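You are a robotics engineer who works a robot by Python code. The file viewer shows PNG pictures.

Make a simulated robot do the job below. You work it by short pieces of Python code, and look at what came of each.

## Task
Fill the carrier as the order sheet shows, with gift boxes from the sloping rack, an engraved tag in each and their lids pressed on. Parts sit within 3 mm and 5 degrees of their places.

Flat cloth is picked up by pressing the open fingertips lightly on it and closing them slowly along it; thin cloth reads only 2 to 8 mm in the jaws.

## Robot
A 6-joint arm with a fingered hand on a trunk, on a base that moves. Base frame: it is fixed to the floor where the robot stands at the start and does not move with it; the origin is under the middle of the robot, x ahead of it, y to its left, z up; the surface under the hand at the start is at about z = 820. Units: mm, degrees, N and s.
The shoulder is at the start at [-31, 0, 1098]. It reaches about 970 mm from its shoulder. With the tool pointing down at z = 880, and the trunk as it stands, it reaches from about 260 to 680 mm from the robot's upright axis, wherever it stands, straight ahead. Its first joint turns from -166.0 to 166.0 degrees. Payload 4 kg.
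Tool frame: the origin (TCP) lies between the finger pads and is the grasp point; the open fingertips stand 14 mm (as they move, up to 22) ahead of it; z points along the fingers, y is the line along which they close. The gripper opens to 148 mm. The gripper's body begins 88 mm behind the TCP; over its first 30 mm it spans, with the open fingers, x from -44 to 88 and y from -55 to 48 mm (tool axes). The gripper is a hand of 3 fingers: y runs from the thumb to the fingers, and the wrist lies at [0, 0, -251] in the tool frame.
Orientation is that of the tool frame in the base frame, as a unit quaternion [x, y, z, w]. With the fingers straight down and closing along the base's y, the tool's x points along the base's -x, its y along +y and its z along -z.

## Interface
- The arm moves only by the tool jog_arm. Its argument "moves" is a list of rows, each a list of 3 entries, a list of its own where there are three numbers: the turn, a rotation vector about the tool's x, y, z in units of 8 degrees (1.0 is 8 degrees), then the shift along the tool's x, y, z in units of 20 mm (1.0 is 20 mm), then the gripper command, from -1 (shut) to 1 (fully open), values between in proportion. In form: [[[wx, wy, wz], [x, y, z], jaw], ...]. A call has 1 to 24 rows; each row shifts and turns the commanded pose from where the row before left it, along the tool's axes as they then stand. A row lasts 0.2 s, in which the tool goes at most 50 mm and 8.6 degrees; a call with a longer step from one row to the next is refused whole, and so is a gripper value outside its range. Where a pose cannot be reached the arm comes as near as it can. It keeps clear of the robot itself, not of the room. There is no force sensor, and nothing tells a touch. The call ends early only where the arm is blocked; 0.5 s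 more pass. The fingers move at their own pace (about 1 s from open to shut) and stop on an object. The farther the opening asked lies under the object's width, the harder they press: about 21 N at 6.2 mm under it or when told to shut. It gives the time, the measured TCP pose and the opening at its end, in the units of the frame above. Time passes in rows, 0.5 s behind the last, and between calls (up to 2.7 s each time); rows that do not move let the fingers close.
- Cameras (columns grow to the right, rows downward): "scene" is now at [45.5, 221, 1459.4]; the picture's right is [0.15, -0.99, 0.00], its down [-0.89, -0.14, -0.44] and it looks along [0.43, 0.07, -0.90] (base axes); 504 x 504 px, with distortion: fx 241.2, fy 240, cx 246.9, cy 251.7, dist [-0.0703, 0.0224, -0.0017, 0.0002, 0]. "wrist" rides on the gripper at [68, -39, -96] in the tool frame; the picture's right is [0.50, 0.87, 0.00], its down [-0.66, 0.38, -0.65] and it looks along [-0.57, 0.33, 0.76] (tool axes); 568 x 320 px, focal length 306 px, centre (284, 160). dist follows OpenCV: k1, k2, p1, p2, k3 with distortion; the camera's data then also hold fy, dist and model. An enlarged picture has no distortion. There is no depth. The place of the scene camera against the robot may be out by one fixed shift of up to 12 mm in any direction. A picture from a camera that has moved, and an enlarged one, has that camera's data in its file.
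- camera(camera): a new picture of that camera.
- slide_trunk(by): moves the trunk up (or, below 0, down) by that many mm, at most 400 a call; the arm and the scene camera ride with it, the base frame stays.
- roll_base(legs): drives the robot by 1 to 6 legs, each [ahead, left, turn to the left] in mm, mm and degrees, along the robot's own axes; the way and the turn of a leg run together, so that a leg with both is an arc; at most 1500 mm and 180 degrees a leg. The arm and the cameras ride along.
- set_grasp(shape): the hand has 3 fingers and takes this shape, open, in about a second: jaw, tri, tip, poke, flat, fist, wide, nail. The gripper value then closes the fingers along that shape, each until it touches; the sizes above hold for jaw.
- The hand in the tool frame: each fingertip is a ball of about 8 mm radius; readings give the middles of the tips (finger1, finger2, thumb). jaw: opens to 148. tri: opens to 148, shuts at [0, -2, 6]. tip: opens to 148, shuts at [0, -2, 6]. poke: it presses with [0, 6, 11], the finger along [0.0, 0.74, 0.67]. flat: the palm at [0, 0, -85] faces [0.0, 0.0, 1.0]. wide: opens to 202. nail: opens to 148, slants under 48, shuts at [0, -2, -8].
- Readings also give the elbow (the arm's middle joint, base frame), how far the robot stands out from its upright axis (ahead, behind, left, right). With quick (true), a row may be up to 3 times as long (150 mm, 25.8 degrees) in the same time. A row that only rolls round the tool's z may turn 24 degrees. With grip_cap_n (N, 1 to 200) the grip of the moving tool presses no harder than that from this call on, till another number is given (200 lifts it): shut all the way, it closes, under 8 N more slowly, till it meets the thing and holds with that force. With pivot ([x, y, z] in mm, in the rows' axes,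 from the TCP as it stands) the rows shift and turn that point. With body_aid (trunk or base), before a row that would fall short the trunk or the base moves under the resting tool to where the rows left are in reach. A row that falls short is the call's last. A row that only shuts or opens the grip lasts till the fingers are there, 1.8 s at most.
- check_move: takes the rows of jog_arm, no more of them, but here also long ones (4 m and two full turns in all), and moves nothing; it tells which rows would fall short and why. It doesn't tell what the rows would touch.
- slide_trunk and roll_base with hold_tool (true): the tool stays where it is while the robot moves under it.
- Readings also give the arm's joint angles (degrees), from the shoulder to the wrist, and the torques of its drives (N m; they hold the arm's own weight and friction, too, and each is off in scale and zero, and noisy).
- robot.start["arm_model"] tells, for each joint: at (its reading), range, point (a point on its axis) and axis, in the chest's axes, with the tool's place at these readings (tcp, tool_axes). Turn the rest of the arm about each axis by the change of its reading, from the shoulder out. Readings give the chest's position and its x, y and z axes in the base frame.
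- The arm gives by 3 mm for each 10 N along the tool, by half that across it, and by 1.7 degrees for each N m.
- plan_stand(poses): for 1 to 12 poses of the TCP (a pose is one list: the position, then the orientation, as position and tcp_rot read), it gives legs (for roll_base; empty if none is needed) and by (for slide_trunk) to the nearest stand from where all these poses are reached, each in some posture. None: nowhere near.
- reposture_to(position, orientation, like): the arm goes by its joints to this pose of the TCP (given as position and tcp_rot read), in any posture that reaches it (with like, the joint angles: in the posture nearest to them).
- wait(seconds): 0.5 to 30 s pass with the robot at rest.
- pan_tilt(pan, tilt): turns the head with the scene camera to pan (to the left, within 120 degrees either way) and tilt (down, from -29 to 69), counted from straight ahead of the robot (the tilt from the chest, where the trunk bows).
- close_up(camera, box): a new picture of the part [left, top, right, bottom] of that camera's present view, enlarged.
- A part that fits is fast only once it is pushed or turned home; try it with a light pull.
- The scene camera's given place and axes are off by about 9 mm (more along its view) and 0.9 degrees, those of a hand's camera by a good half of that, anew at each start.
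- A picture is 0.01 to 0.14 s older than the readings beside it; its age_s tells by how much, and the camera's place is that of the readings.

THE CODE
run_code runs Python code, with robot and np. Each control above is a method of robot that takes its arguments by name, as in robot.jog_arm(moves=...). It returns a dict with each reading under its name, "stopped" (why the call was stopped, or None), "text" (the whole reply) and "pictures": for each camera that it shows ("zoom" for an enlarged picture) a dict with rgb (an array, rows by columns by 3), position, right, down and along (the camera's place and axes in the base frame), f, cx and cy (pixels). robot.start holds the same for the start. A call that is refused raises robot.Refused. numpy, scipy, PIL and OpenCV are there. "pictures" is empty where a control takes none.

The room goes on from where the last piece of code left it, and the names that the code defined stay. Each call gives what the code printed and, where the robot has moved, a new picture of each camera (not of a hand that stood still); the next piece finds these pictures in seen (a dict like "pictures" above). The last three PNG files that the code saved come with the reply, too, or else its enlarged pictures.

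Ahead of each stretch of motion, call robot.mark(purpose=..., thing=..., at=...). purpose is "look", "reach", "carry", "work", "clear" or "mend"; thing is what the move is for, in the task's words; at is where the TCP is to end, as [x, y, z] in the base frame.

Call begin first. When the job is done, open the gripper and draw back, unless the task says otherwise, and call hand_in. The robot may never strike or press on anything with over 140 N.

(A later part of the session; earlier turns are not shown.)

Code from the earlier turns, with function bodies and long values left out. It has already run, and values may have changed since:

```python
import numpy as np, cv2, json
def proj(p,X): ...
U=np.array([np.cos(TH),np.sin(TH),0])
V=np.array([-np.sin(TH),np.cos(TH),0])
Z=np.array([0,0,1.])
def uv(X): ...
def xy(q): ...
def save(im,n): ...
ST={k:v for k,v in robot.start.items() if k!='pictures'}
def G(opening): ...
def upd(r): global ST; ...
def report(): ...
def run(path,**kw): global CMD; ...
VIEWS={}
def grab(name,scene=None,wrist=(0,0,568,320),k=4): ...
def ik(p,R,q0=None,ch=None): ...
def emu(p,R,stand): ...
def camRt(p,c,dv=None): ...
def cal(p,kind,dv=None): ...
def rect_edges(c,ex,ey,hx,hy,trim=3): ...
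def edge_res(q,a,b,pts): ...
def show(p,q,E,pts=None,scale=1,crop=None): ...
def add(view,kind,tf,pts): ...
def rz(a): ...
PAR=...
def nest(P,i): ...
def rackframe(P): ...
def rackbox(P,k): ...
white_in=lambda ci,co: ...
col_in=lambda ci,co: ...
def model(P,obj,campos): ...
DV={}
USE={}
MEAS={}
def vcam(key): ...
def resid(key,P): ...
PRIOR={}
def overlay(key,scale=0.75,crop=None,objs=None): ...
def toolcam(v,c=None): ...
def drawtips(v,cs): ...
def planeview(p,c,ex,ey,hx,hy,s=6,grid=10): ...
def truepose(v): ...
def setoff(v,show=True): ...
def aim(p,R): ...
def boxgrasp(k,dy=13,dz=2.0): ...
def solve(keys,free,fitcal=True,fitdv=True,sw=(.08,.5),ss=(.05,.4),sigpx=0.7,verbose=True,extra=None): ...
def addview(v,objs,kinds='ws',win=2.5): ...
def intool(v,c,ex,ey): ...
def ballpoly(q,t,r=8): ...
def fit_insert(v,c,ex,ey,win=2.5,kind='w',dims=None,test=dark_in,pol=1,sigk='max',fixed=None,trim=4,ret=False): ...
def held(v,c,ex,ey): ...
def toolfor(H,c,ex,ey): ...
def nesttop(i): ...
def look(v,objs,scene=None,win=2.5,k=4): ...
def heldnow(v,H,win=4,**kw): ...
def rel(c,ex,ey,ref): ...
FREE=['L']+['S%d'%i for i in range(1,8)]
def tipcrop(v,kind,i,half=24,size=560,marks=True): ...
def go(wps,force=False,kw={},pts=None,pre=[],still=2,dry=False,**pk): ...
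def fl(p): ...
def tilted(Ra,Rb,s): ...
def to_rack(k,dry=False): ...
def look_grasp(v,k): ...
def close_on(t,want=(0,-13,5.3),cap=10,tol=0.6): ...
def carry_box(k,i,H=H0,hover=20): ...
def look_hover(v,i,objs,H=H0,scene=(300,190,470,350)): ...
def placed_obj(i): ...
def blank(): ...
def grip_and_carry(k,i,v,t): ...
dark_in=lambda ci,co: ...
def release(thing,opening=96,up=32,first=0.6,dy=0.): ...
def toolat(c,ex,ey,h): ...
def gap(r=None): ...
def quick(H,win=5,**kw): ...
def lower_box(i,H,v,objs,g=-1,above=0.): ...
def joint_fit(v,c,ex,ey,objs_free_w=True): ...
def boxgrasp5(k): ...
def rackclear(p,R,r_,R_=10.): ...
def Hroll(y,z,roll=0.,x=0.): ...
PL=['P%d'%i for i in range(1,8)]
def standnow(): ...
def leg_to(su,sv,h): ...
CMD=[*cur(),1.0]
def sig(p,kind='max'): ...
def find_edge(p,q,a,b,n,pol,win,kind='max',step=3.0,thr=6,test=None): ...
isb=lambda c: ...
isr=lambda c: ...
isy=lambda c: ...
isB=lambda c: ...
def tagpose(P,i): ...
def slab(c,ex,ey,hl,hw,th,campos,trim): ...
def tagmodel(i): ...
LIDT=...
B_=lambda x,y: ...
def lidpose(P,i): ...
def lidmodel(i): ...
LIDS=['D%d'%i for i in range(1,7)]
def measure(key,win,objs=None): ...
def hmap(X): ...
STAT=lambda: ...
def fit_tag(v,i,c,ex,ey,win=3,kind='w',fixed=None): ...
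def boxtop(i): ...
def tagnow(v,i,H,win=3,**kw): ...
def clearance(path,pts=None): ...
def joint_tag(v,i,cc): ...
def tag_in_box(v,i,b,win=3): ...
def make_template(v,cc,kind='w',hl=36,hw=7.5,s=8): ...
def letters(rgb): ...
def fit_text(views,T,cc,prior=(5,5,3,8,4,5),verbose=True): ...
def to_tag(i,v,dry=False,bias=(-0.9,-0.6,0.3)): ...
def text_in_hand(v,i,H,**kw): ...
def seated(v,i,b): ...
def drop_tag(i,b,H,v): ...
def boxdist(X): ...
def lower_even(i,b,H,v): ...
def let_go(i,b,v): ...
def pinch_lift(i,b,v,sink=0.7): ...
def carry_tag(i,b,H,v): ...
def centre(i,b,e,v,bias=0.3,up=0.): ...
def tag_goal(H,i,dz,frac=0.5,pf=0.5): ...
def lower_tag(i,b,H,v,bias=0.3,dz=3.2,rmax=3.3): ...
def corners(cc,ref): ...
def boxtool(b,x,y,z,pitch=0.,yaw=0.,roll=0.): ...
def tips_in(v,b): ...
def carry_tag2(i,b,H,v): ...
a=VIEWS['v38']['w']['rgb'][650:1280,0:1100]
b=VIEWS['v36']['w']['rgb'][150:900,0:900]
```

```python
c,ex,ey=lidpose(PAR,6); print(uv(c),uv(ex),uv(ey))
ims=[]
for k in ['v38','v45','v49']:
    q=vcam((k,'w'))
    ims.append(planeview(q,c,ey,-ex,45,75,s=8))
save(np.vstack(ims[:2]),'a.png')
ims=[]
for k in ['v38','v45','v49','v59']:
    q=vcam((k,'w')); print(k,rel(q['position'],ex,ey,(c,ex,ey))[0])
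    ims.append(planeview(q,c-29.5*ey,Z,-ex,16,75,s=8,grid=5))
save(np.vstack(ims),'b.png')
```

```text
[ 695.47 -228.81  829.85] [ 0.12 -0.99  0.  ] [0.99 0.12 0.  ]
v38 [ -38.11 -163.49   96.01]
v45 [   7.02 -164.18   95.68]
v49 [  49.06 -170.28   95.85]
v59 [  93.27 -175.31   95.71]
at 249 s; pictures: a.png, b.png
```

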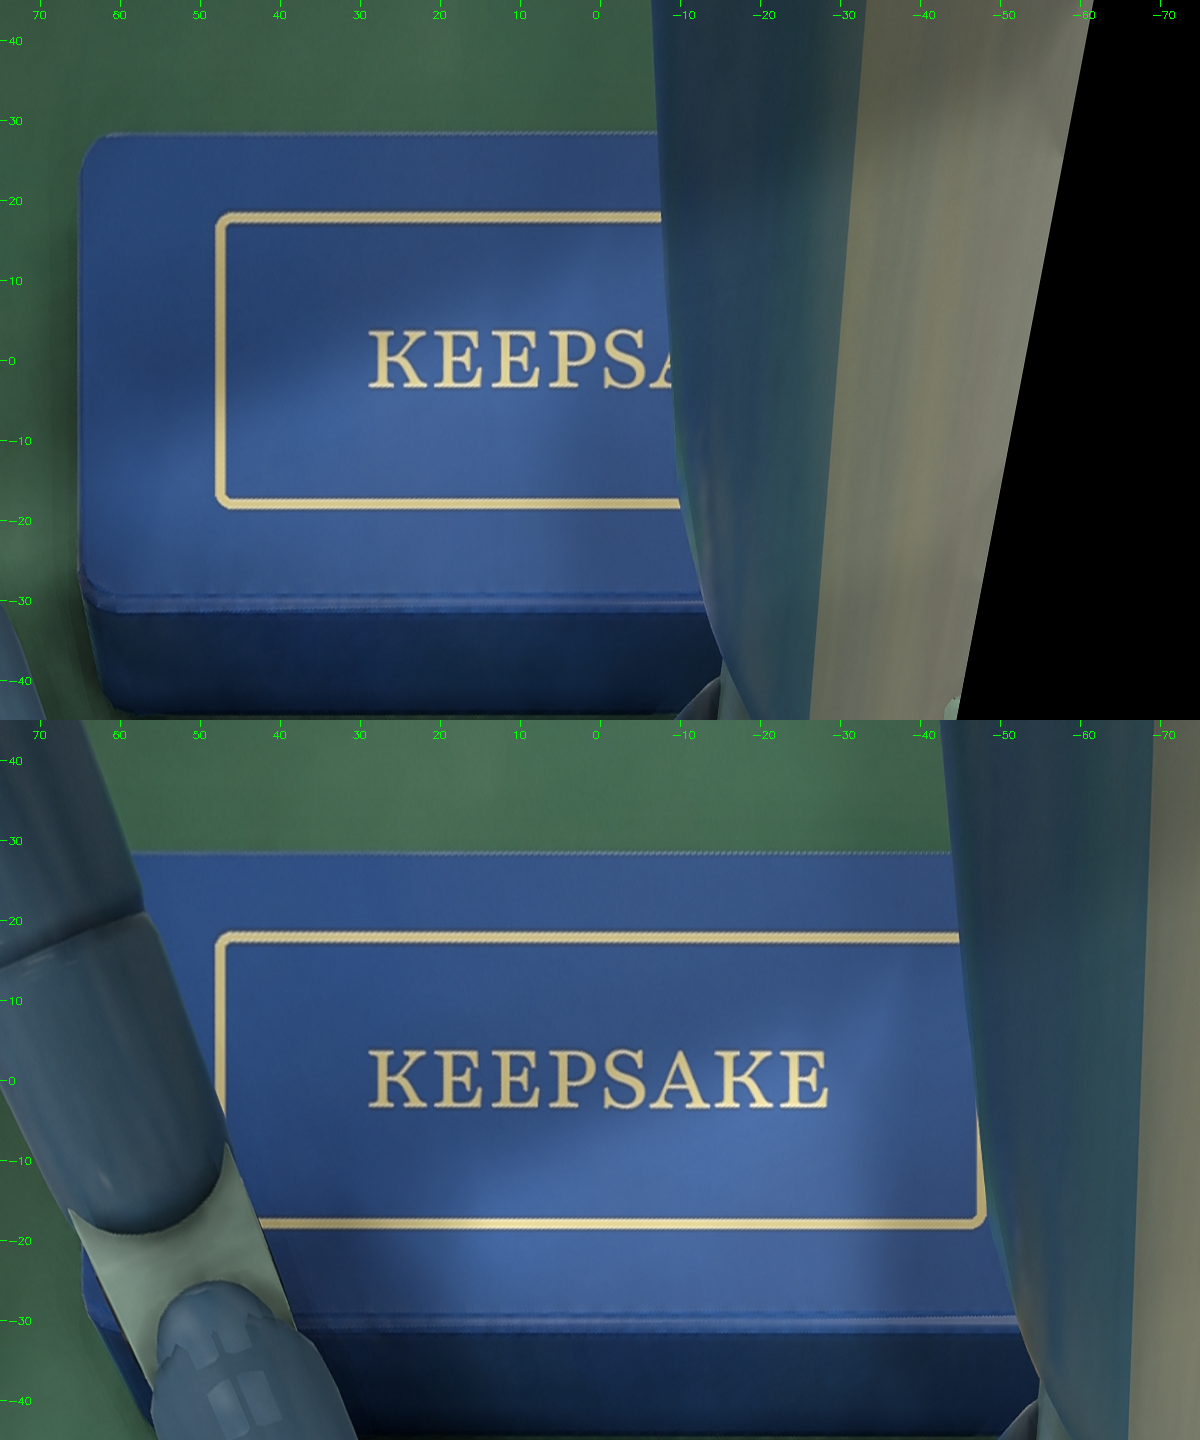

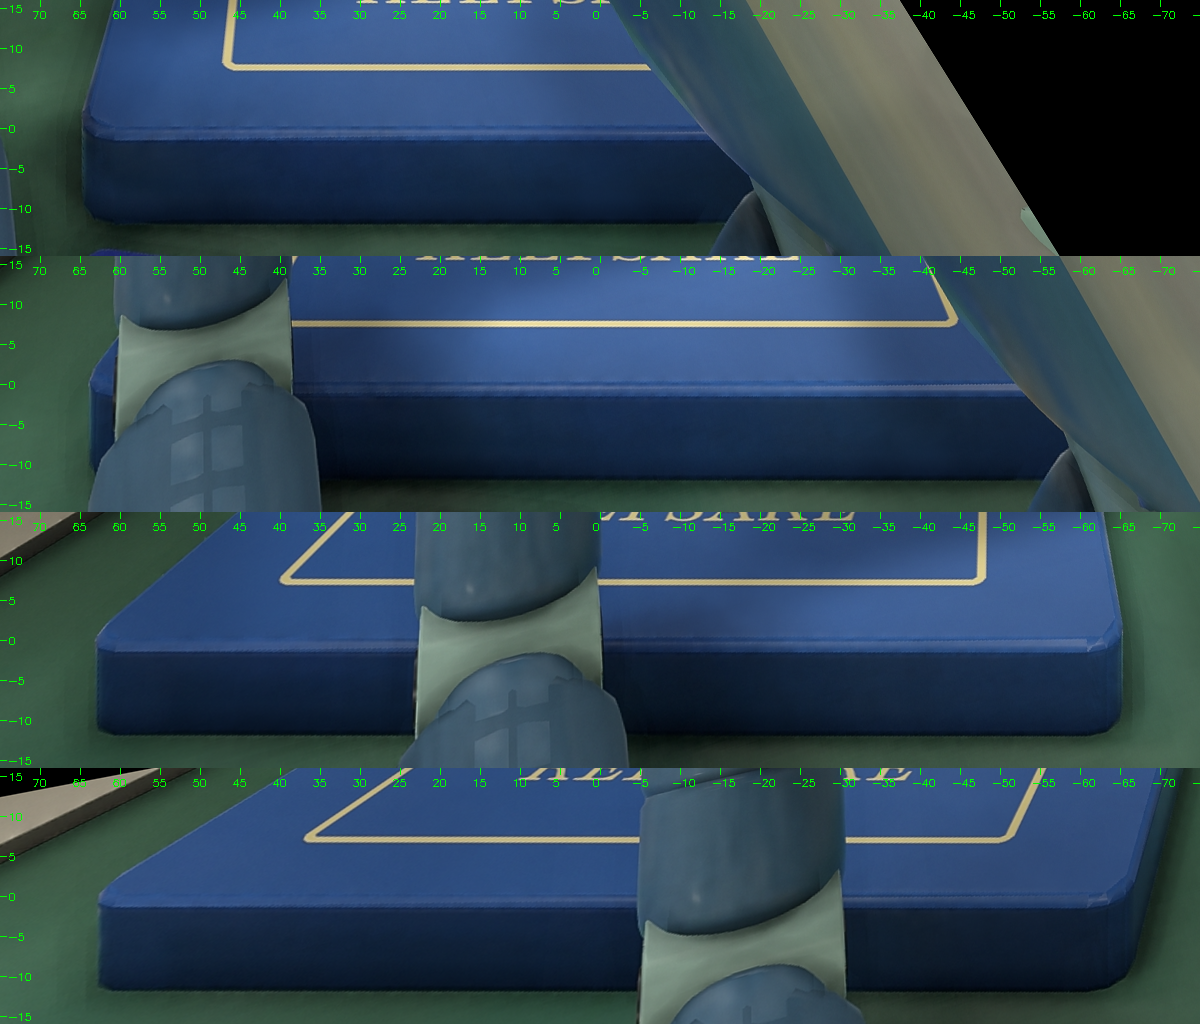

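```python
keys=[(k,'w') for k in ['v64','v67','v68b','v71','v72','v74','v77','v78b']]
last={1:'v64',2:'v68b',3:'v74',5:'v78b'}; order=[k[0] for k in keys]
for k in keys:
    USE[k]=[o for o in PL+FREE+LIDS if not(o[0]=='P' and int(o[1]) in last and order.index(k[0])<order.index(last[int(o[1])]))]
    measure(k,2.0); print(k,{o:sum(1 for m in MEAS[k] if m[0]==o) for o in USE[k] if any(m[0]==o for m in MEAS[k])})
free=['P%d%s'%(i,s) for i in range(1,8) for s in 'abr']; old={k:PAR[k] for k in free}
for k in free: PRIOR[k]=(PAR[k],0.7 if k[2]!='r' else 0.35)
solve(keys,free,fitcal=False,sw=(.07,.65))
for k in keys: measure(k,1.0)
solve(keys,free,fitcal=False,sw=(.07,.65))
print({k:round(PAR[k]-old[k],2) for k in free})
```

```text
('v64', 'w') {'P1': 4, 'S4': 2, 'S5': 2}
('v67', 'w') {'P1': 3, 'S6': 2}
('v68b', 'w') {'P1': 3, 'P2': 4, 'S5': 2, 'S6': 3}
('v71', 'w') {'P2': 4, 'L': 2, 'S7': 1}
('v72', 'w') {'P1': 2, 'P2': 4, 'L': 1}
('v74', 'w') {'P1': 2, 'P2': 3, 'P3': 4, 'L': 3, 'S7': 2}
('v77', 'w') {'P1': 2, 'P2': 3, 'P4': 4, 'P6': 1}
('v78b', 'w') {'P1': 3, 'P2': 4, 'P4': 3, 'P5': 4, 'P6': 3}
P1a=0.57(0.10) P1b=-0.95(0.08) P1r=0.01(0.06) P2a=0.77(0.10) P2b=0.59(0.07) P2r=0.25(0.05) P3a=1.02(0.12) P3b=0.90(0.06) P3r=0.02(0.10) P4a=-0.48(0.14) P4b=0.58(0.14) P4r=-0.34(0.09) P5a=1.30(0.15) P5b=-0.77(0.13) P5r=-0.01(0.08) P6a=1.18(0.18) P6b=-0.70(0.13) P6r=-0.01(0.10) P7a=0.86(0.70) P7b=-0.39(0.70) P7r=-0.13(0.35)
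('v64', 'w') 18 rms 0.28 med 0.20 [-0.08 -0.02  0.02  0.17  0.34  0.06]
('v67', 'w') 12 rms 0.11 med 0.09 [ 0.03 -0.01  0.03 -0.12 -0.25  0.65]
('v68b', 'w') 28 rms 0.28 med 0.17 [-0.11 -0.02 -0.05  0.08 -0.53  0.6 ]
('v71', 'w') 17 rms 0.28 med 0.23 [-0.01 -0.04 -0.05 -0.09  0.11  0.64]
('v72', 'w') 18 rms 0.17 med 0.10 [-0.03  0.01  0.08 -0.07  0.05  0.94]
('v74', 'w') 33 rms 0.40 med 0.13 [-0.09 -0.09 -0.02 -0.3  -0.69  0.03]
('v77', 'w') 25 rms 0.18 med 0.13 [-0.01 -0.07 -0.02 -0.23  1.03  0.31]
('v78b', 'w') 43 rms 0.14 med 0.07 [-0.07  0.01 -0.    0.22 -0.67 -1.08]
P1a=0.52(0.10) P1b=-0.95(0.08) P1r=0.01(0.06) P2a=0.70(0.09) P2b=0.60(0.07) P2r=0.25(0.05) P3a=0.98(0.12) P3b=0.91(0.06) P3r=0.02(0.10) P4a=-0.54(0.13) P4b=0.59(0.14) P4r=-0.34(0.09) P5a=1.24(0.14) P5b=-0.76(0.13) P5r=-0.01(0.08) P6a=1.12(0.18) P6b=-0.69(0.13) P6r=-0.01(0.10) P7a=0.86(0.70) P7b=-0.39(0.70) P7r=-0.13(0.35)
('v64', 'w') 18 rms 0.29 med 0.21 [-0.09 -0.03  0.02  0.21  0.3   0.02]
('v67', 'w') 12 rms 0.10 med 0.10 [ 0.03 -0.01  0.02 -0.1  -0.29  0.6 ]
('v68b', 'w') 28 rms 0.30 med 0.19 [-0.12 -0.03 -0.05  0.14 -0.59  0.55]
('v71', 'w') 19 rms 0.35 med 0.30 [-0.01 -0.01 -0.08 -0.14  0.1   0.64]
('v72', 'w') 18 rms 0.18 med 0.09 [-0.03  0.01  0.08 -0.03  0.01  0.9 ]
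('v74', 'w') 33 rms 0.38 med 0.13 [-0.09 -0.09 -0.02 -0.28 -0.71  0.01]
('v77', 'w') 25 rms 0.17 med 0.13 [-0.01 -0.07 -0.02 -0.2   1.    0.28]
('v78b', 'w') 43 rms 0.15 med 0.07 [-0.07  0.01 -0.    0.25 -0.71 -1.11]
{'P1a': 0.24, 'P1b': 0.04, 'P1r': 0.03, 'P2a': -0.1, 'P2b': 0.09, 'P2r': 0.03, 'P3a': -0.11, 'P3b': -0.02, 'P3r': 0.08, 'P4a': -0.15, 'P4b': -0.07, 'P4r': 0.04, 'P5a': 0.17, 'P5b': 0.2, 'P5r': 0.04, 'P6a': 0.03, 'P6b': 0.3, 'P6r': 0.04, 'P7a': 0.0, 'P7b': 0.0, 'P7r': 0.0}
at 249 s; pictures: none, as the robot has not moved
```

```python
CN={'r':'red','y':'yellow','b':'blue'}
LH=11.7; HL=(0,-13.5,3.75)
p,R=toolat(*lidpose(PAR,5),HL); p0,R0,g0=CMD
robot.mark(purpose='reach',thing='red lid',at=fl(p))
go([(p0+18*Z-25*V,tilted(R0,R,.1),G(48),30),(p+xy([3,25,58]),R,G(48),45)],blend=25,still=0)
r=robot.set_grasp(shape='jaw'); upd(r); CMD[2]=1.0; report()
ks=look('v80',['D1','D2','D4','D5','P7','L'],scene=(200,60,420,230))
print({o:sum(1 for m in MEAS[ks[0]] if m[0]==o) for o in USE[ks[0]]})
save(cv2.resize(VIEWS['v80']['w']['rgb'],None,fx=.5,fy=.5),'a.png'); save(VIEWS['v80']['s']['rgb'],'b.png')
```

```text
rows 11 clear [24, 35, 36, 37, 38, 39, 40, 53, 54, 55, 55]
t 251.3 stopped None | uvz [ 298.71 -268.52  892.1 ] meas-cmd [ 2.88 -0.07  0.5 ] rot err [0.13, 0.1, 0.25] | grip 48.0 [[27.9, 15.9, -8.3], [-27.1, 16.4, -8.2], [0.1, -32.2, -8.2]] | q [28.5, 10.5, 0.0, 137.2, 10.3, 25.0, -121.3]
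t 252.2 stopped None | uvz [ 298.87 -268.67  892.1 ] meas-cmd [ 3.04 -0.23  0.5 ] rot err [0.02, 0.11, 0.14] | grip 140.9 [[69.6, 38.7, 5.4], [-68.0, 37.9, 6.4], [0.0, -81.0, 5.8]] | q [28.4, 10.5, 0.0, 137.2, 9.9, 24.9, -120.9]

('v80', 'w') 54 rms 0.36 med 0.15 [-0.05  0.05 -0.04 -0.83 -0.84  0.07]
('v80', 's') 8 rms 0.04 med 0.03 [-0.01  0.    0.    0.    0.05  0.  ]
true-cmd [ 1.9   0.68 -0.09] [0.08 0.12 0.06]
{'D1': 4, 'D2': 4, 'D4': 4, 'D5': 3, 'P7': 2, 'L': 4}
at 252 s; pictures: scene, wrist, a.png, b.png
```

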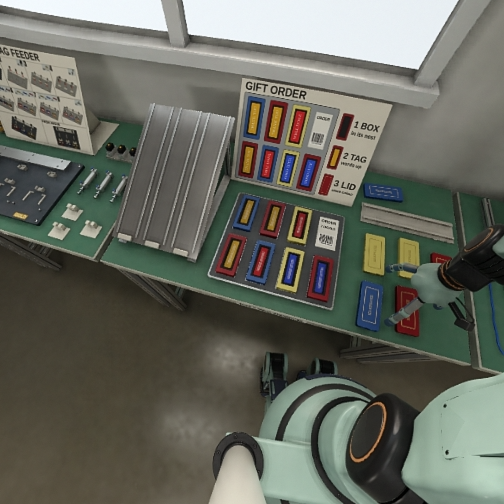

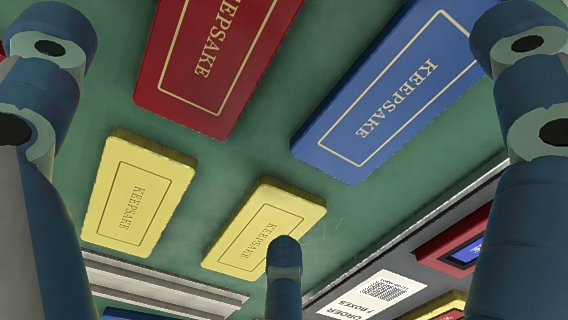

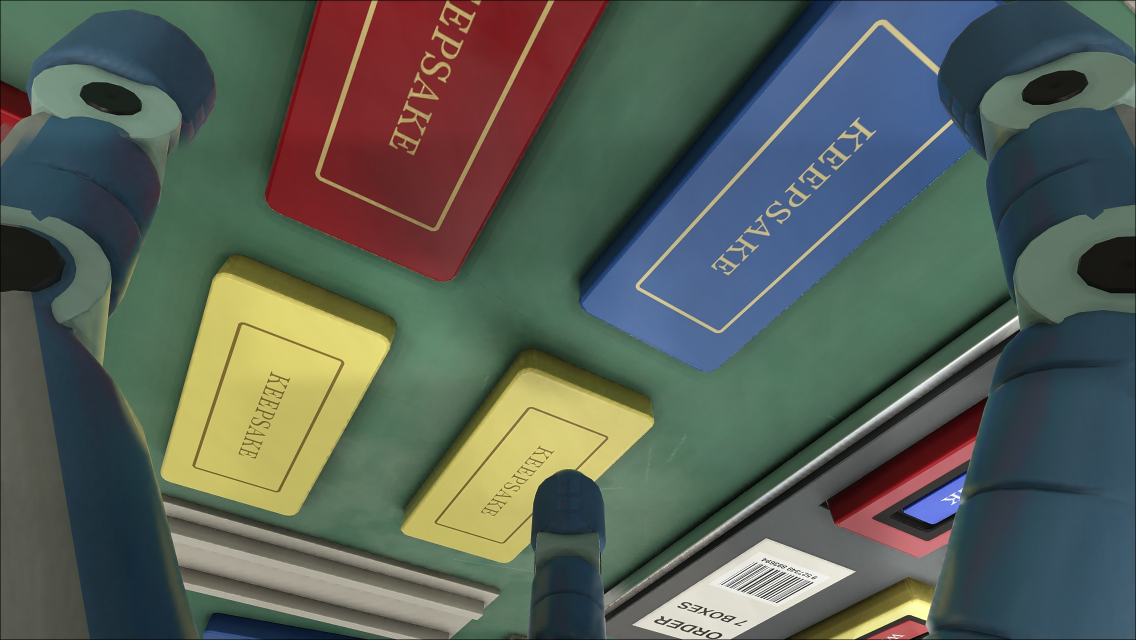

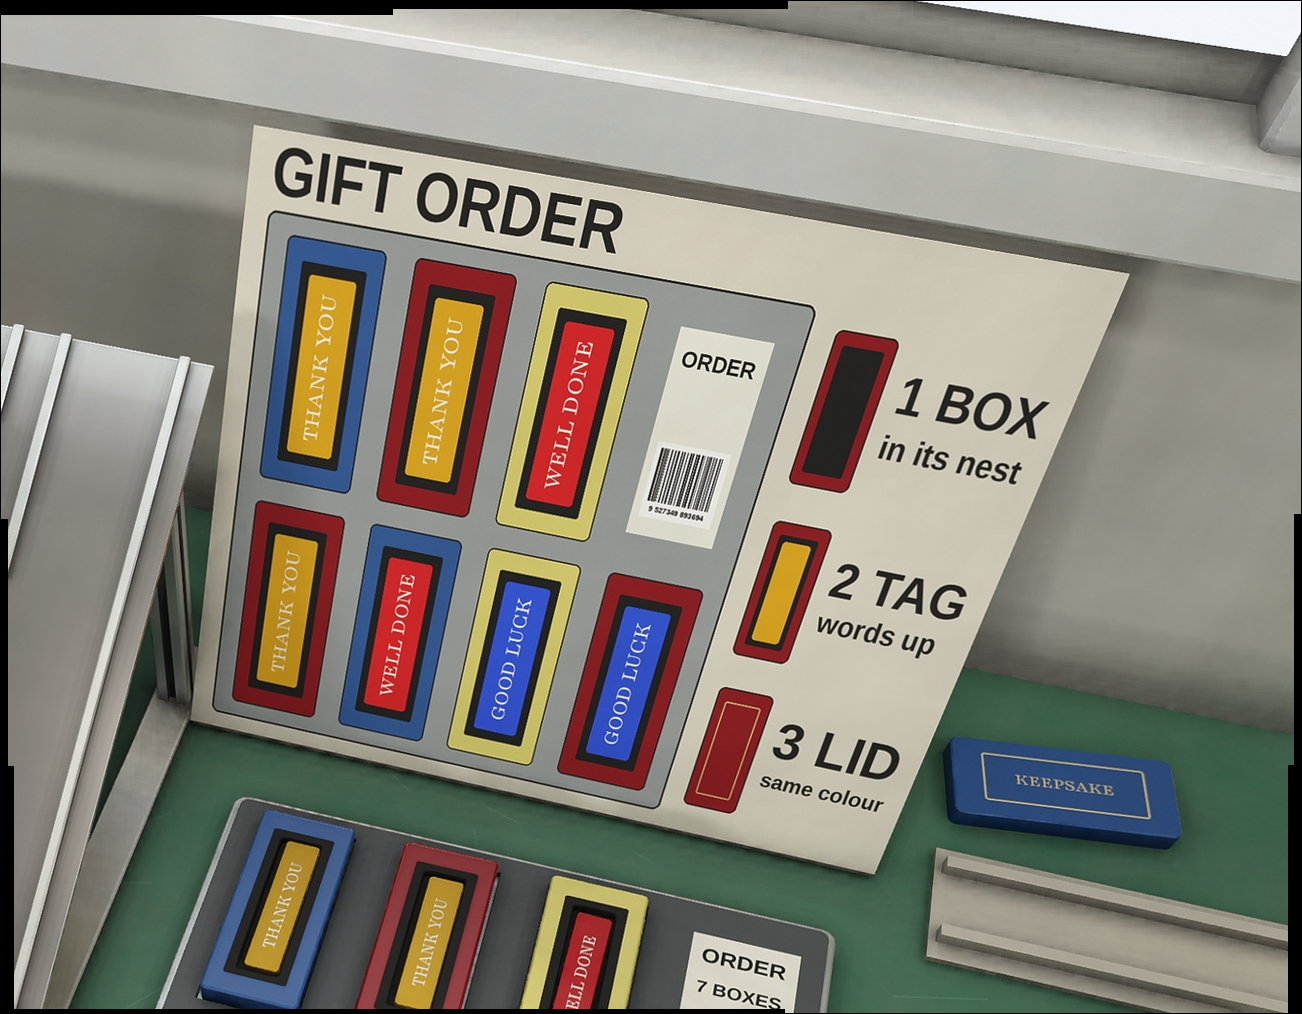

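```python
z=robot.close_up(camera='scene',box=[205,190,355,320])['pictures']['zoom']['rgb']; save(z,'b.png')
WO=101
p,R=aim(*toolat(*lidpose(PAR,5),(0,-13.8,4.1)))
go([(p+26*Z,R,G(WO),26),(p+8*Z,R,G(WO),14),(p,R,G(WO),5)],blend=12,still=2)
look('v81',['D1','D2','D4','D5','P7','L']); t=intool('v81',*lidpose(PAR,5)); print('lid in tool',t,ST['joint torques'])
save(cv2.resize(VIEWS['v81']['w']['rgb'],None,fx=.55,fy=.55),'a.png')
```

```text
rows 6 clear [33, 16, 1, -8, -12, -15]
t 254.4 stopped None | uvz [ 293.61 -294.32  835.8 ] meas-cmd [ 2.68 -0.5   1.76] rot err [0.21, 0.22, 0.2] | grip 100.3 [[51.4, 29.2, 6.7], [-50.3, 29.4, 6.1], [-0.4, -59.2, 5.9]] | q [32.1, 20.8, 0.0, 136.8, 17.7, 15.8, -132.6]

('v81', 'w') 34 rms 0.19 med 0.08 [-0.09  0.08 -0.04 -0.53 -0.64  0.78]
true-cmd [1.9  0.58 0.34] [0.15 0.18 0.11]
lid in tool (array([  0.01, -13.7 ,   4.51]), array([ 0.07, -0.05,  0.05])) [0.94, -13.39, -0.31, -2.4, 0.14, -0.05, 0.03]
at 254 s; pictures: scene, wrist, b.png, a.png
```

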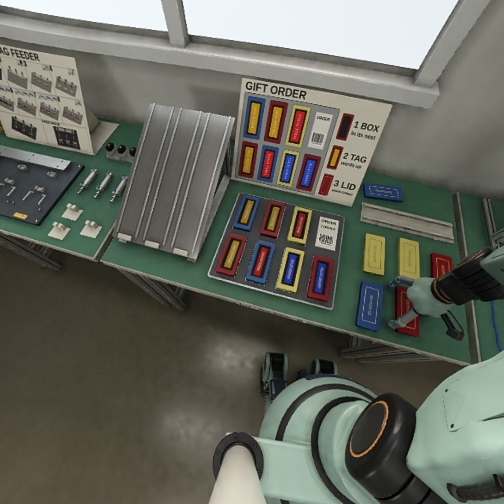

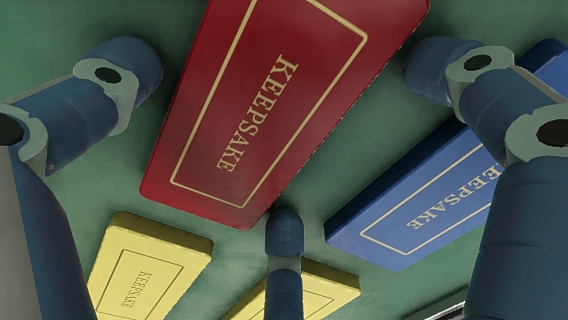

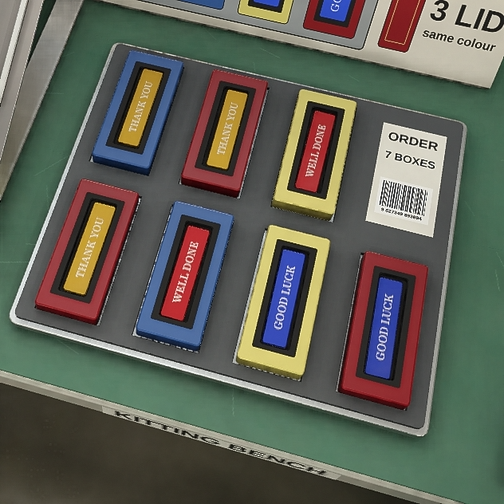

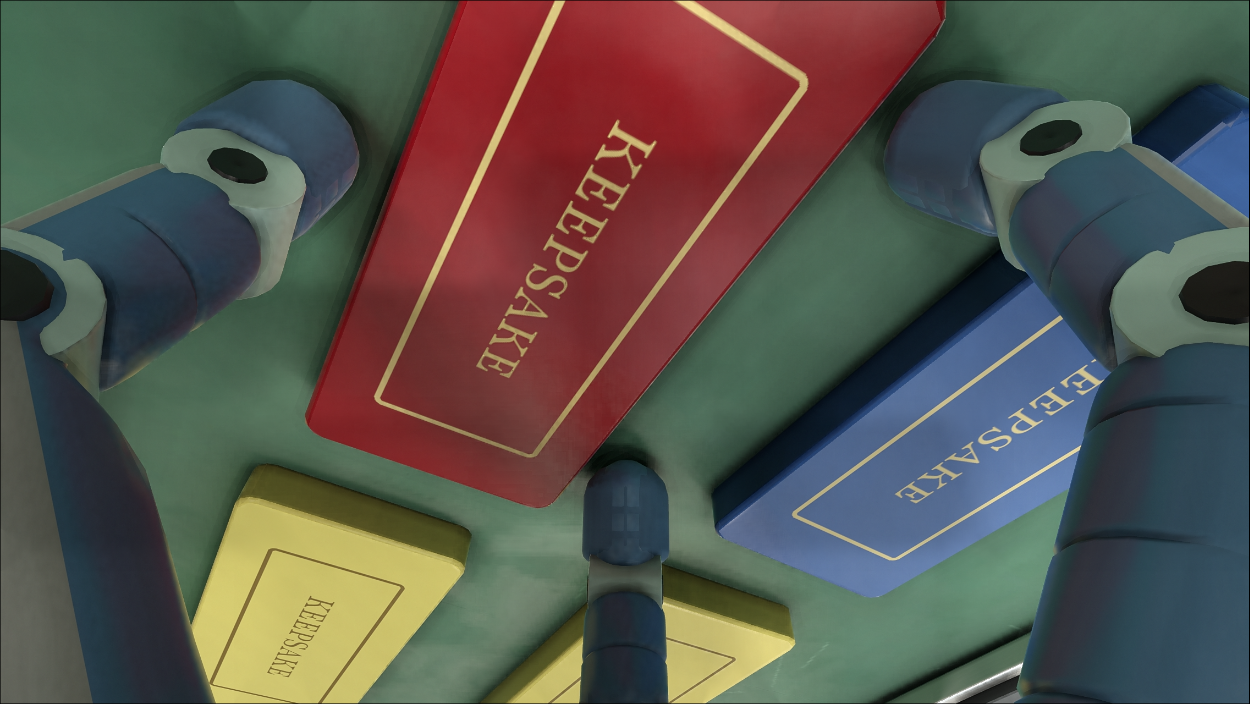

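```python
def fit_lid(v,col,c,ex,ey,win=2.5,fixed=None):
    pol,kd,test=LIDT[col]
    return fit_insert(v,c,ex,ey,win=win,dims=(PAR['fl']/2,PAR['fw']/2),test=test,pol=pol,sigk=kd,fixed=fixed,trim=3)
def lid_in_hand(v,col,H,win=2.5):
    p,R=truepose(v); Rb=R@H[1]; cc=fit_lid(v,col,p+R@H[0],Rb[:,0],Rb[:,1],win=win); print('lid in tool',intool(v,*cc)); return cc
HL0=(np.array([0,-13.5,3.7]),np.diag([-1.,1,-1]))
p0,R0,g0=CMD; p1=p0-0.8*Z; GL=G(75)
r=run([(p1,R0,G(92)),(p1,R0,GL),(p1,R0,GL),(p1,R0,GL)],grip_cap_n=8); print(gap(),ST['joint torques'])
grab('t',k=3); DV[('t','w')]=np.zeros(6); cc=lid_in_hand('t','r',HL0)
```

```text
t 256.3 stopped None | uvz [ 293.23 -294.2   835.5 ] meas-cmd [ 2.3  -0.37  2.26] rot err [0.21, 0.22, 0.2] | grip 75.8 [[37.3, 23.3, 6.5], [-35.0, 22.8, 4.9], [0.1, -49.4, 5.7]] | q [32.1, 20.8, 0.0, 136.8, 17.7, 15.7, -132.7]
72.45 [1.48, -13.33, -0.19, -2.25, 0.2, -0.17, 0.06]
fit [-0.17  2.2  -0.22 -0.04 -0.06 -0.23] n [13, 8, 41, 41] med res 0.02
lid in tool (array([  0.17, -11.3 ,   3.92]), array([ 0.04, -0.06,  0.23]))
at 256 s; pictures: scene, wrist, 2761_zoom.png, 2762_zoom.png, 2763_zoom.png
```

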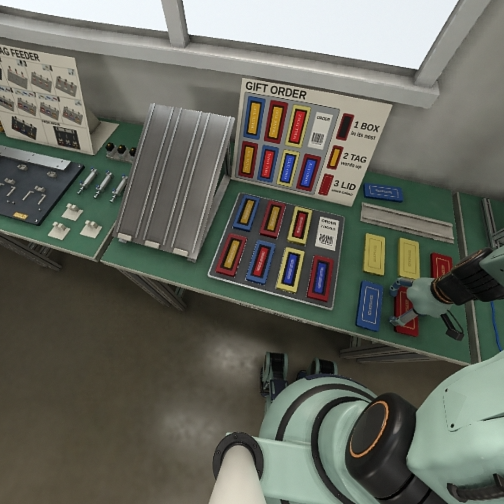

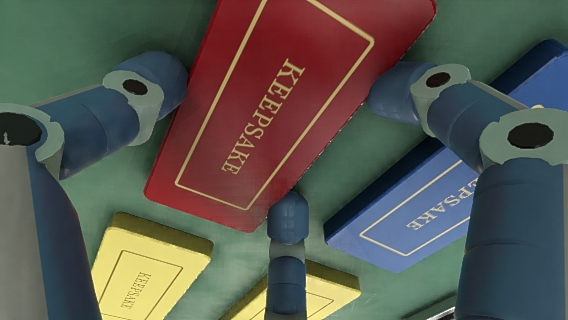

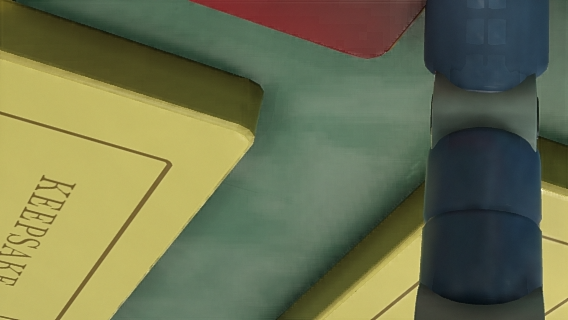

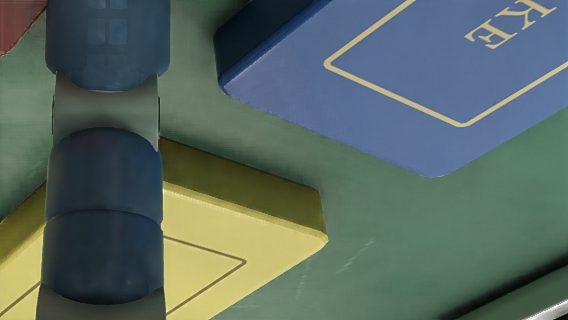

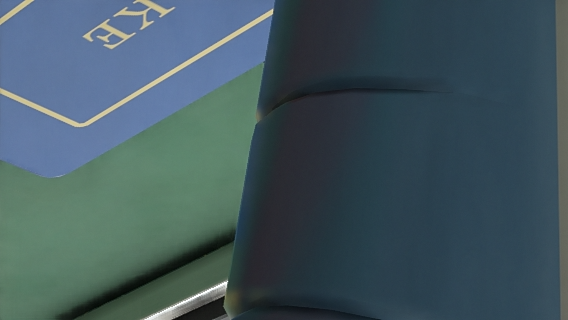

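```python
HLD=held('t',*cc); LIDS.remove('D5')
robot.mark(purpose='carry',thing='red lid',at=fl(toolfor(HLD,boxtop(7)[0]+1.7*Z,*boxtop(7)[1:])[0]))
p0,R0,g0=CMD
r=run([(p0+4*Z,R0,g0),(p0+13*Z,R0,g0),(p0+24*Z+3*V,R0,g0)]); print(gap())
grab('t',k=3); DV[('t','w')]=np.zeros(6); cc=lid_in_hand('t','r',HLD); HLD=held('t',*cc)
save(cv2.resize(VIEWS['t']['w']['rgb'],None,fx=.6,fy=.6),'a.png')
```

```text
t 257.4 stopped None | uvz [ 294.71 -290.05  857.3 ] meas-cmd [3.78 0.77 0.06] rot err [0.09, 0.24, 0.2] | grip 75.8 [[38.1, 22.7, 5.4], [-37.5, 21.7, 5.9], [0.1, -49.4, 5.7]] | q [31.9, 16.8, 0.0, 137.0, 14.1, 19.3, -128.7]
71.6
fit [ 0.32 -0.02 -0.65 -0.2  -0.01 -0.3 ] n [13, 8, 40, 41] med res 0.03
lid in tool (array([ -0.14, -11.32,   4.57]), array([ 0.24, -0.07,  0.53]))
at 257 s; pictures: scene, wrist, a.png
```

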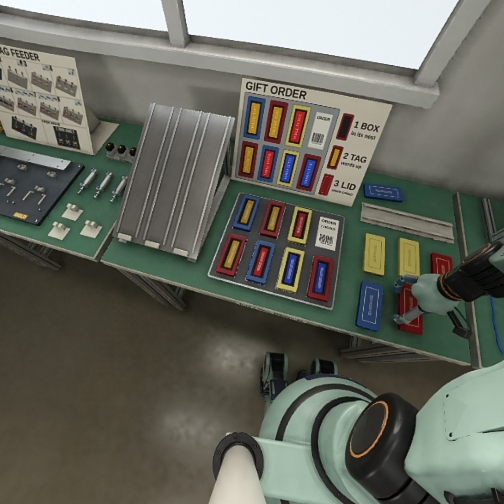

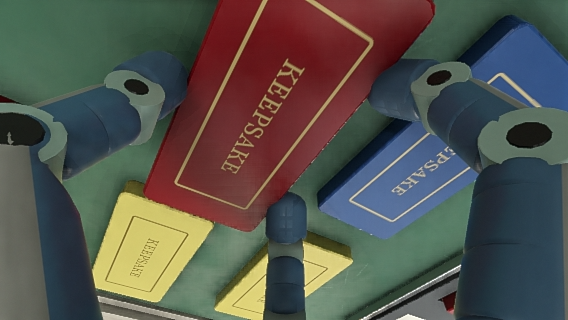

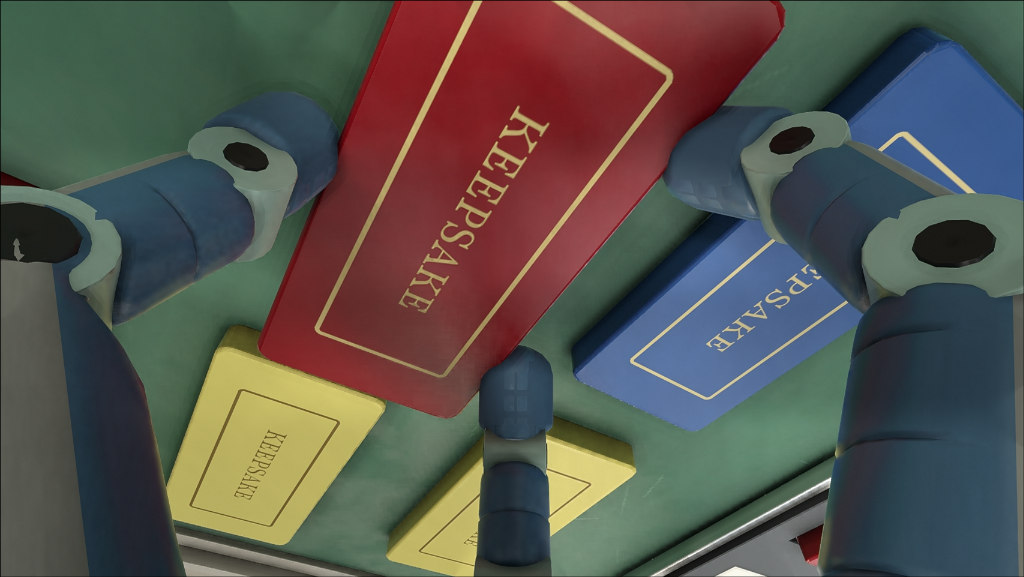

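```python
LIDPTS=[[sx*65,-11.3+sy*29.5,16.3] for sx in(-1,1) for sy in(-1,1)]
def lid_goal(H,b,dz):
    c,ex,ey=boxtop(b); return toolfor(H,c+dz*Z,ex,ey)
LANDS=lambda: PL+FREE+LIDS+ON
ON=[]
def lid_look(v,col,H,b,scene=None):
    ks=look(v,[o for o in LANDS() if o!='P%d'%b],scene=scene)
    print({o:sum(1 for m in MEAS[ks[0]] if m[0]==o) for o in USE[ks[0]] if any(m[0]==o for m in MEAS[ks[0]])})
    cc=lid_in_hand(v,col,H); e=rel(*cc,boxtop(b)); print('lid - box',e,ST['joint torques'])
    save(cv2.resize(VIEWS[v]['w']['rgb'],None,fx=.5,fy=.5),'a.png'); return held(v,*cc),e
p,R=lid_goal(HLD,7,LH+3); p=p-xy([1.4,1.0,0.3]); p0,R0,g0=CMD
go([(np.array([*(p0+(p-p0)*.3)[:2],874]),tilted(R0,R,.3),g0,35),(p+11*Z-20*V,R,g0,40),(p,R,g0,10)],blend=18,pts=LIDPTS,still=2)
HLD,e=lid_look('v82','r',HLD,7,scene=(280,230,365,320))
save(VIEWS['v82']['s']['rgb'],'b.png')
```

```text
rows 10 clear [10, 16, 22, 23, 12, 11, 9, 6, 2, 0]
t 260.0 stopped None | uvz [318.95 -48.35 863.7 ] meas-cmd [1.97 0.07 1.05] rot err [-0.32, 0.17, 0.55] | grip 75.9 [[37.0, 22.5, 5.9], [-37.5, 21.7, 5.9], [0.1, -49.4, 5.7]] | q [-10.4, 15.7, 0.0, 134.6, -4.0, 21.3, -69.3]

('v82', 'w') 35 rms 0.38 med 0.27 [ 0.04 -0.03 -0.01 -0.09  0.46 -0.63]
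('v82', 's') 21 rms 0.28 med 0.26 [-0.    0.01 -0.01 -0.07 -0.08 -0.13]
true-cmd [1.13 0.65 0.62] [-0.2   0.29  0.4 ]
{'P2': 3, 'P3': 3, 'P5': 2, 'P6': 3, 'L': 3}
fit [ 0.16 -0.38  0.14  0.35 -0.02 -0.02] n [10, 8, 37, 39] med res 0.04
lid in tool (array([ -0.31, -11.7 ,   4.42]), array([-0.11, -0.1 ,  0.56]))
lid - box (array([-0.05, -0.74, 15.2 ]), array([0.14, 0.27, 0.37])) [0.34, -13.73, -0.05, -3.01, 0.11, 0.0, 0.03]
at 260 s; pictures: scene, wrist, a.png, b.png
```

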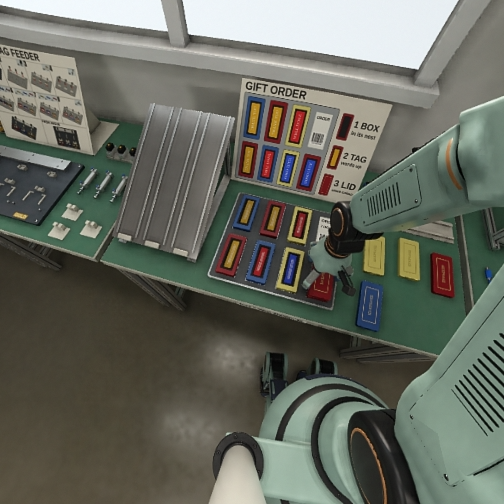

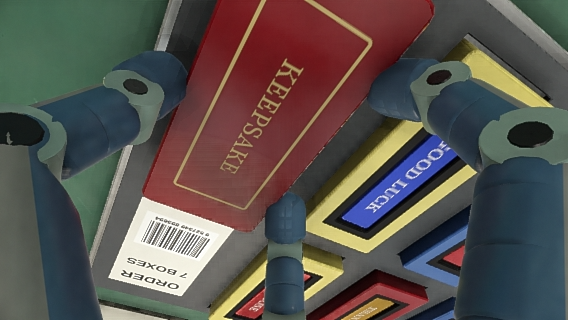

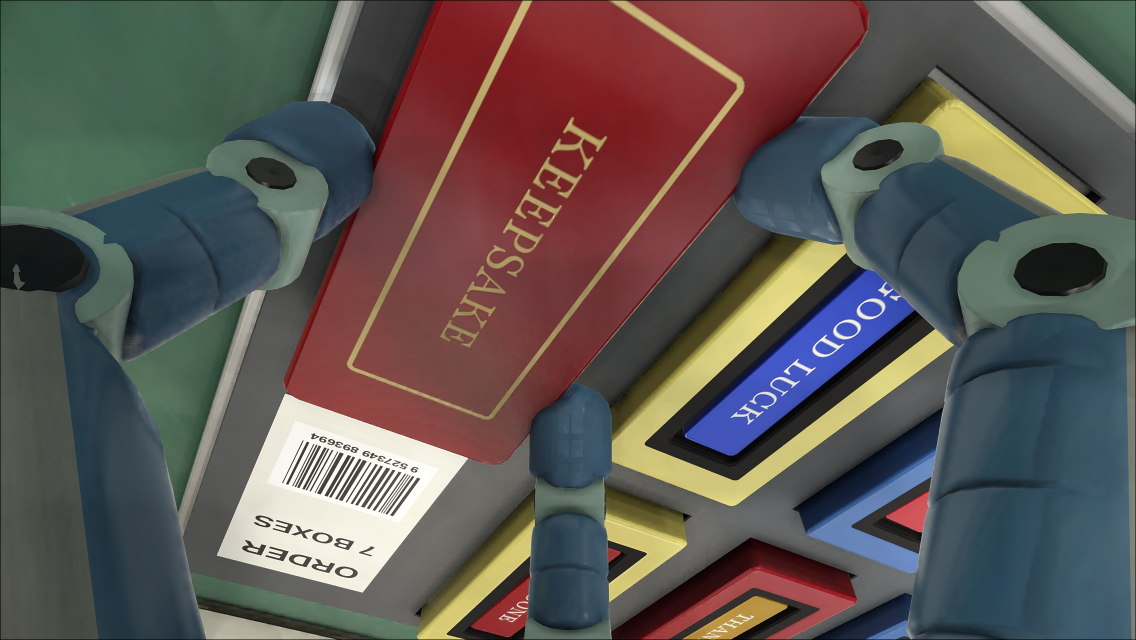

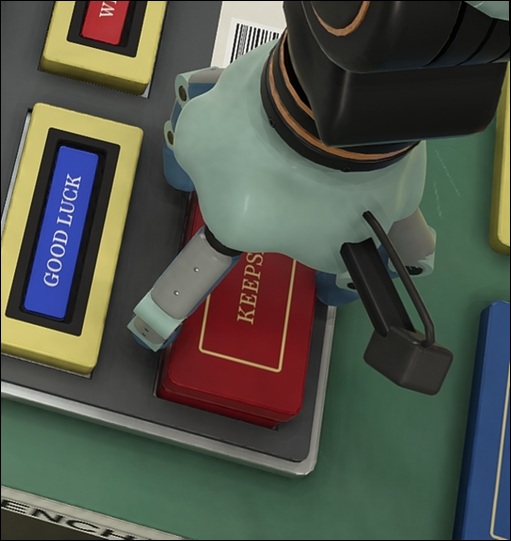

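```python
p,R=aim(*lid_goal(HLD,7,LH)); g0=CMD[2]
run([(p+2.2*Z,R,g0),(p+1.2*Z,R,g0),(p,R,g0),(p-1.5*Z,R,g0),(p-3*Z,R,g0),(p-4*Z,R,g0)])
HLD,e=lid_look('v83','r',HLD,7,scene=(280,230,365,320))
save(VIEWS['v83']['s']['rgb'],'b.png')
```

```text
t 261.7 stopped None | uvz [318.44 -46.7  856.1 ] meas-cmd [1.35 0.96 0.98] rot err [0.13, 0.16, 0.34] | grip 76.4 [[37.6, 23.5, 6.0], [-36.4, 21.9, 5.2], [0.1, -49.4, 5.7]] | q [-10.5, 16.9, 0.0, 134.8, -4.5, 19.4, -68.1]

('v83', 'w') 37 rms 0.38 med 0.25 [ 0.06 -0.08  0.09  0.07  0.48 -0.42]
('v83', 's') 21 rms 0.27 med 0.26 [-0.01  0.   -0.01 -0.09 -0.06 -0.13]
true-cmd [1.62 1.29 1.06] [0.08 0.17 0.28]
{'P2': 3, 'P3': 3, 'P5': 2, 'P6': 3, 'L': 4}
fit [ 0.15 -0.19  0.81  0.31  2.19 -0.12] n [13, 9, 38, 39] med res 0.05
lid in tool (array([ -0.45, -11.9 ,   3.61]), array([-0.43,  2.09,  0.68]))
lid - box (array([0.62, 0.47, 8.89]), array([ 0.59,  2.08, -0.24])) [0.01, -13.42, -0.1, -2.79, -0.04, 0.0, 0.09]
at 262 s; pictures: scene, wrist, a.png, b.png
```

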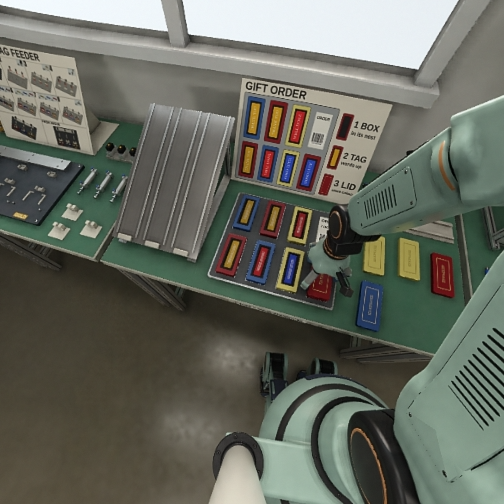

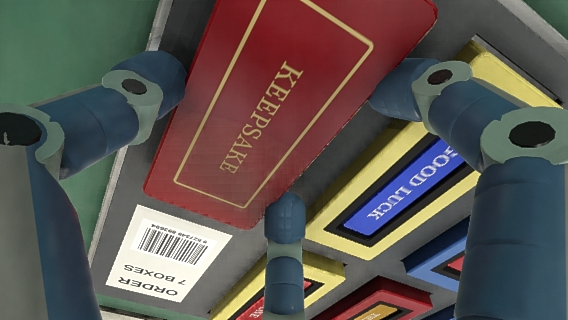

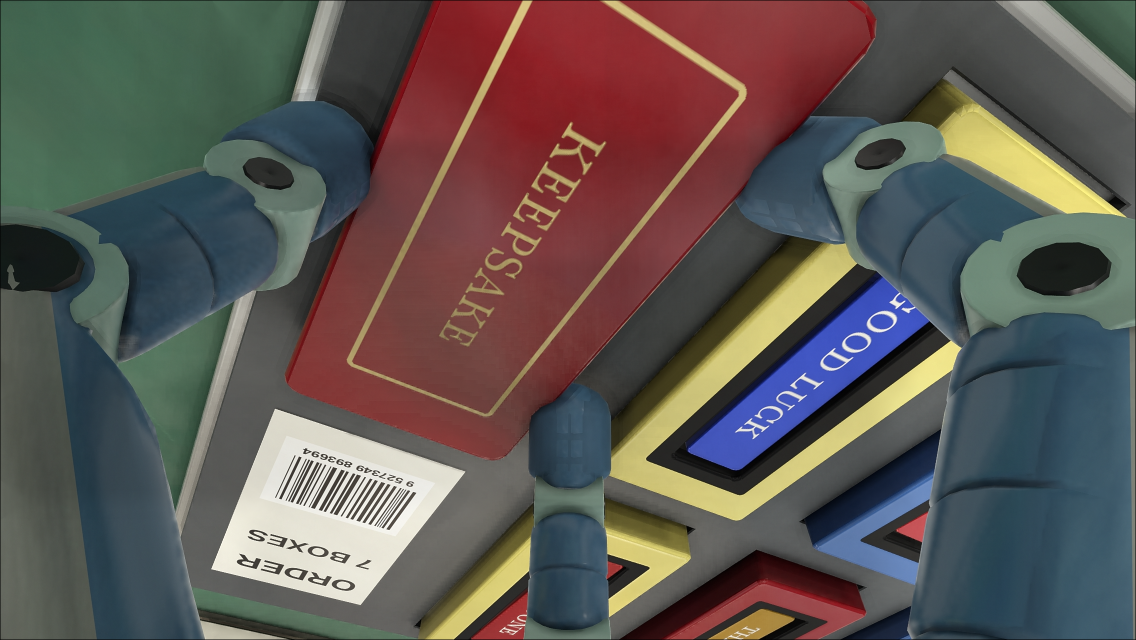

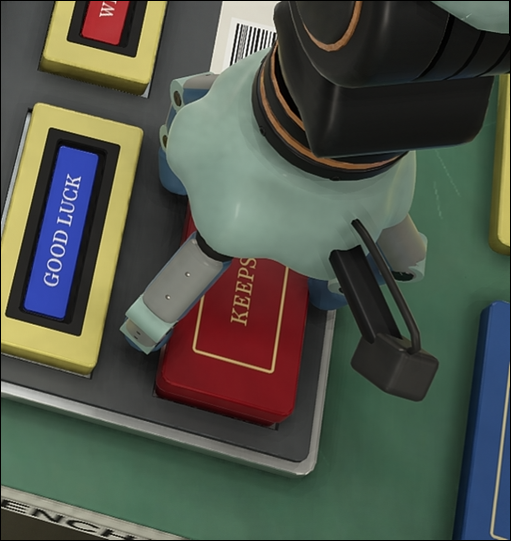

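```python
p0,R0,g0=CMD; p1=p0-1.2*U-0.5*V+0.3*Z
run([(p1,R0,g0),(p1-1.0*Z,R0,g0)])
HLD,e=lid_look('v84','r',HLD,7,scene=(280,230,365,320))
save(VIEWS['v84']['s']['rgb'],'b.png')
```

```text
t 262.3 stopped None | uvz [318.41 -46.8  855.2 ] meas-cmd [2.52 1.36 0.78] rot err [0.11, 0.04, 0.34] | grip 76.4 [[37.6, 23.5, 6.0], [-36.4, 21.9, 5.2], [0.1, -49.4, 5.7]] | q [-10.5, 16.9, 0.0, 135.1, -4.5, 19.2, -68.1]

('v84', 'w') 37 rms 0.39 med 0.24 [ 0.05 -0.06 -0.01  0.36  1.91 -0.68]
('v84', 's') 21 rms 0.28 med 0.27 [-0.01  0.01 -0.01 -0.07 -0.07 -0.14]
true-cmd [1.68 1.54 1.5 ] [0.13 0.03 0.26]
{'P2': 3, 'P3': 3, 'P5': 2, 'P6': 3, 'L': 4}
fit [ 0.1   0.04 -0.07  0.29 -0.68  0.04] n [11, 9, 38, 40] med res 0.03
lid in tool (array([ -0.54, -11.85,   3.69]), array([-0.72,  1.41,  0.65]))
lid - box (array([-0.42,  0.26,  8.55]), array([ 0.94,  1.25, -0.23])) [-0.25, -13.64, -0.12, -2.72, -0.01, 0.0, 0.1]
at 262 s; pictures: scene, wrist, a.png, b.png
```

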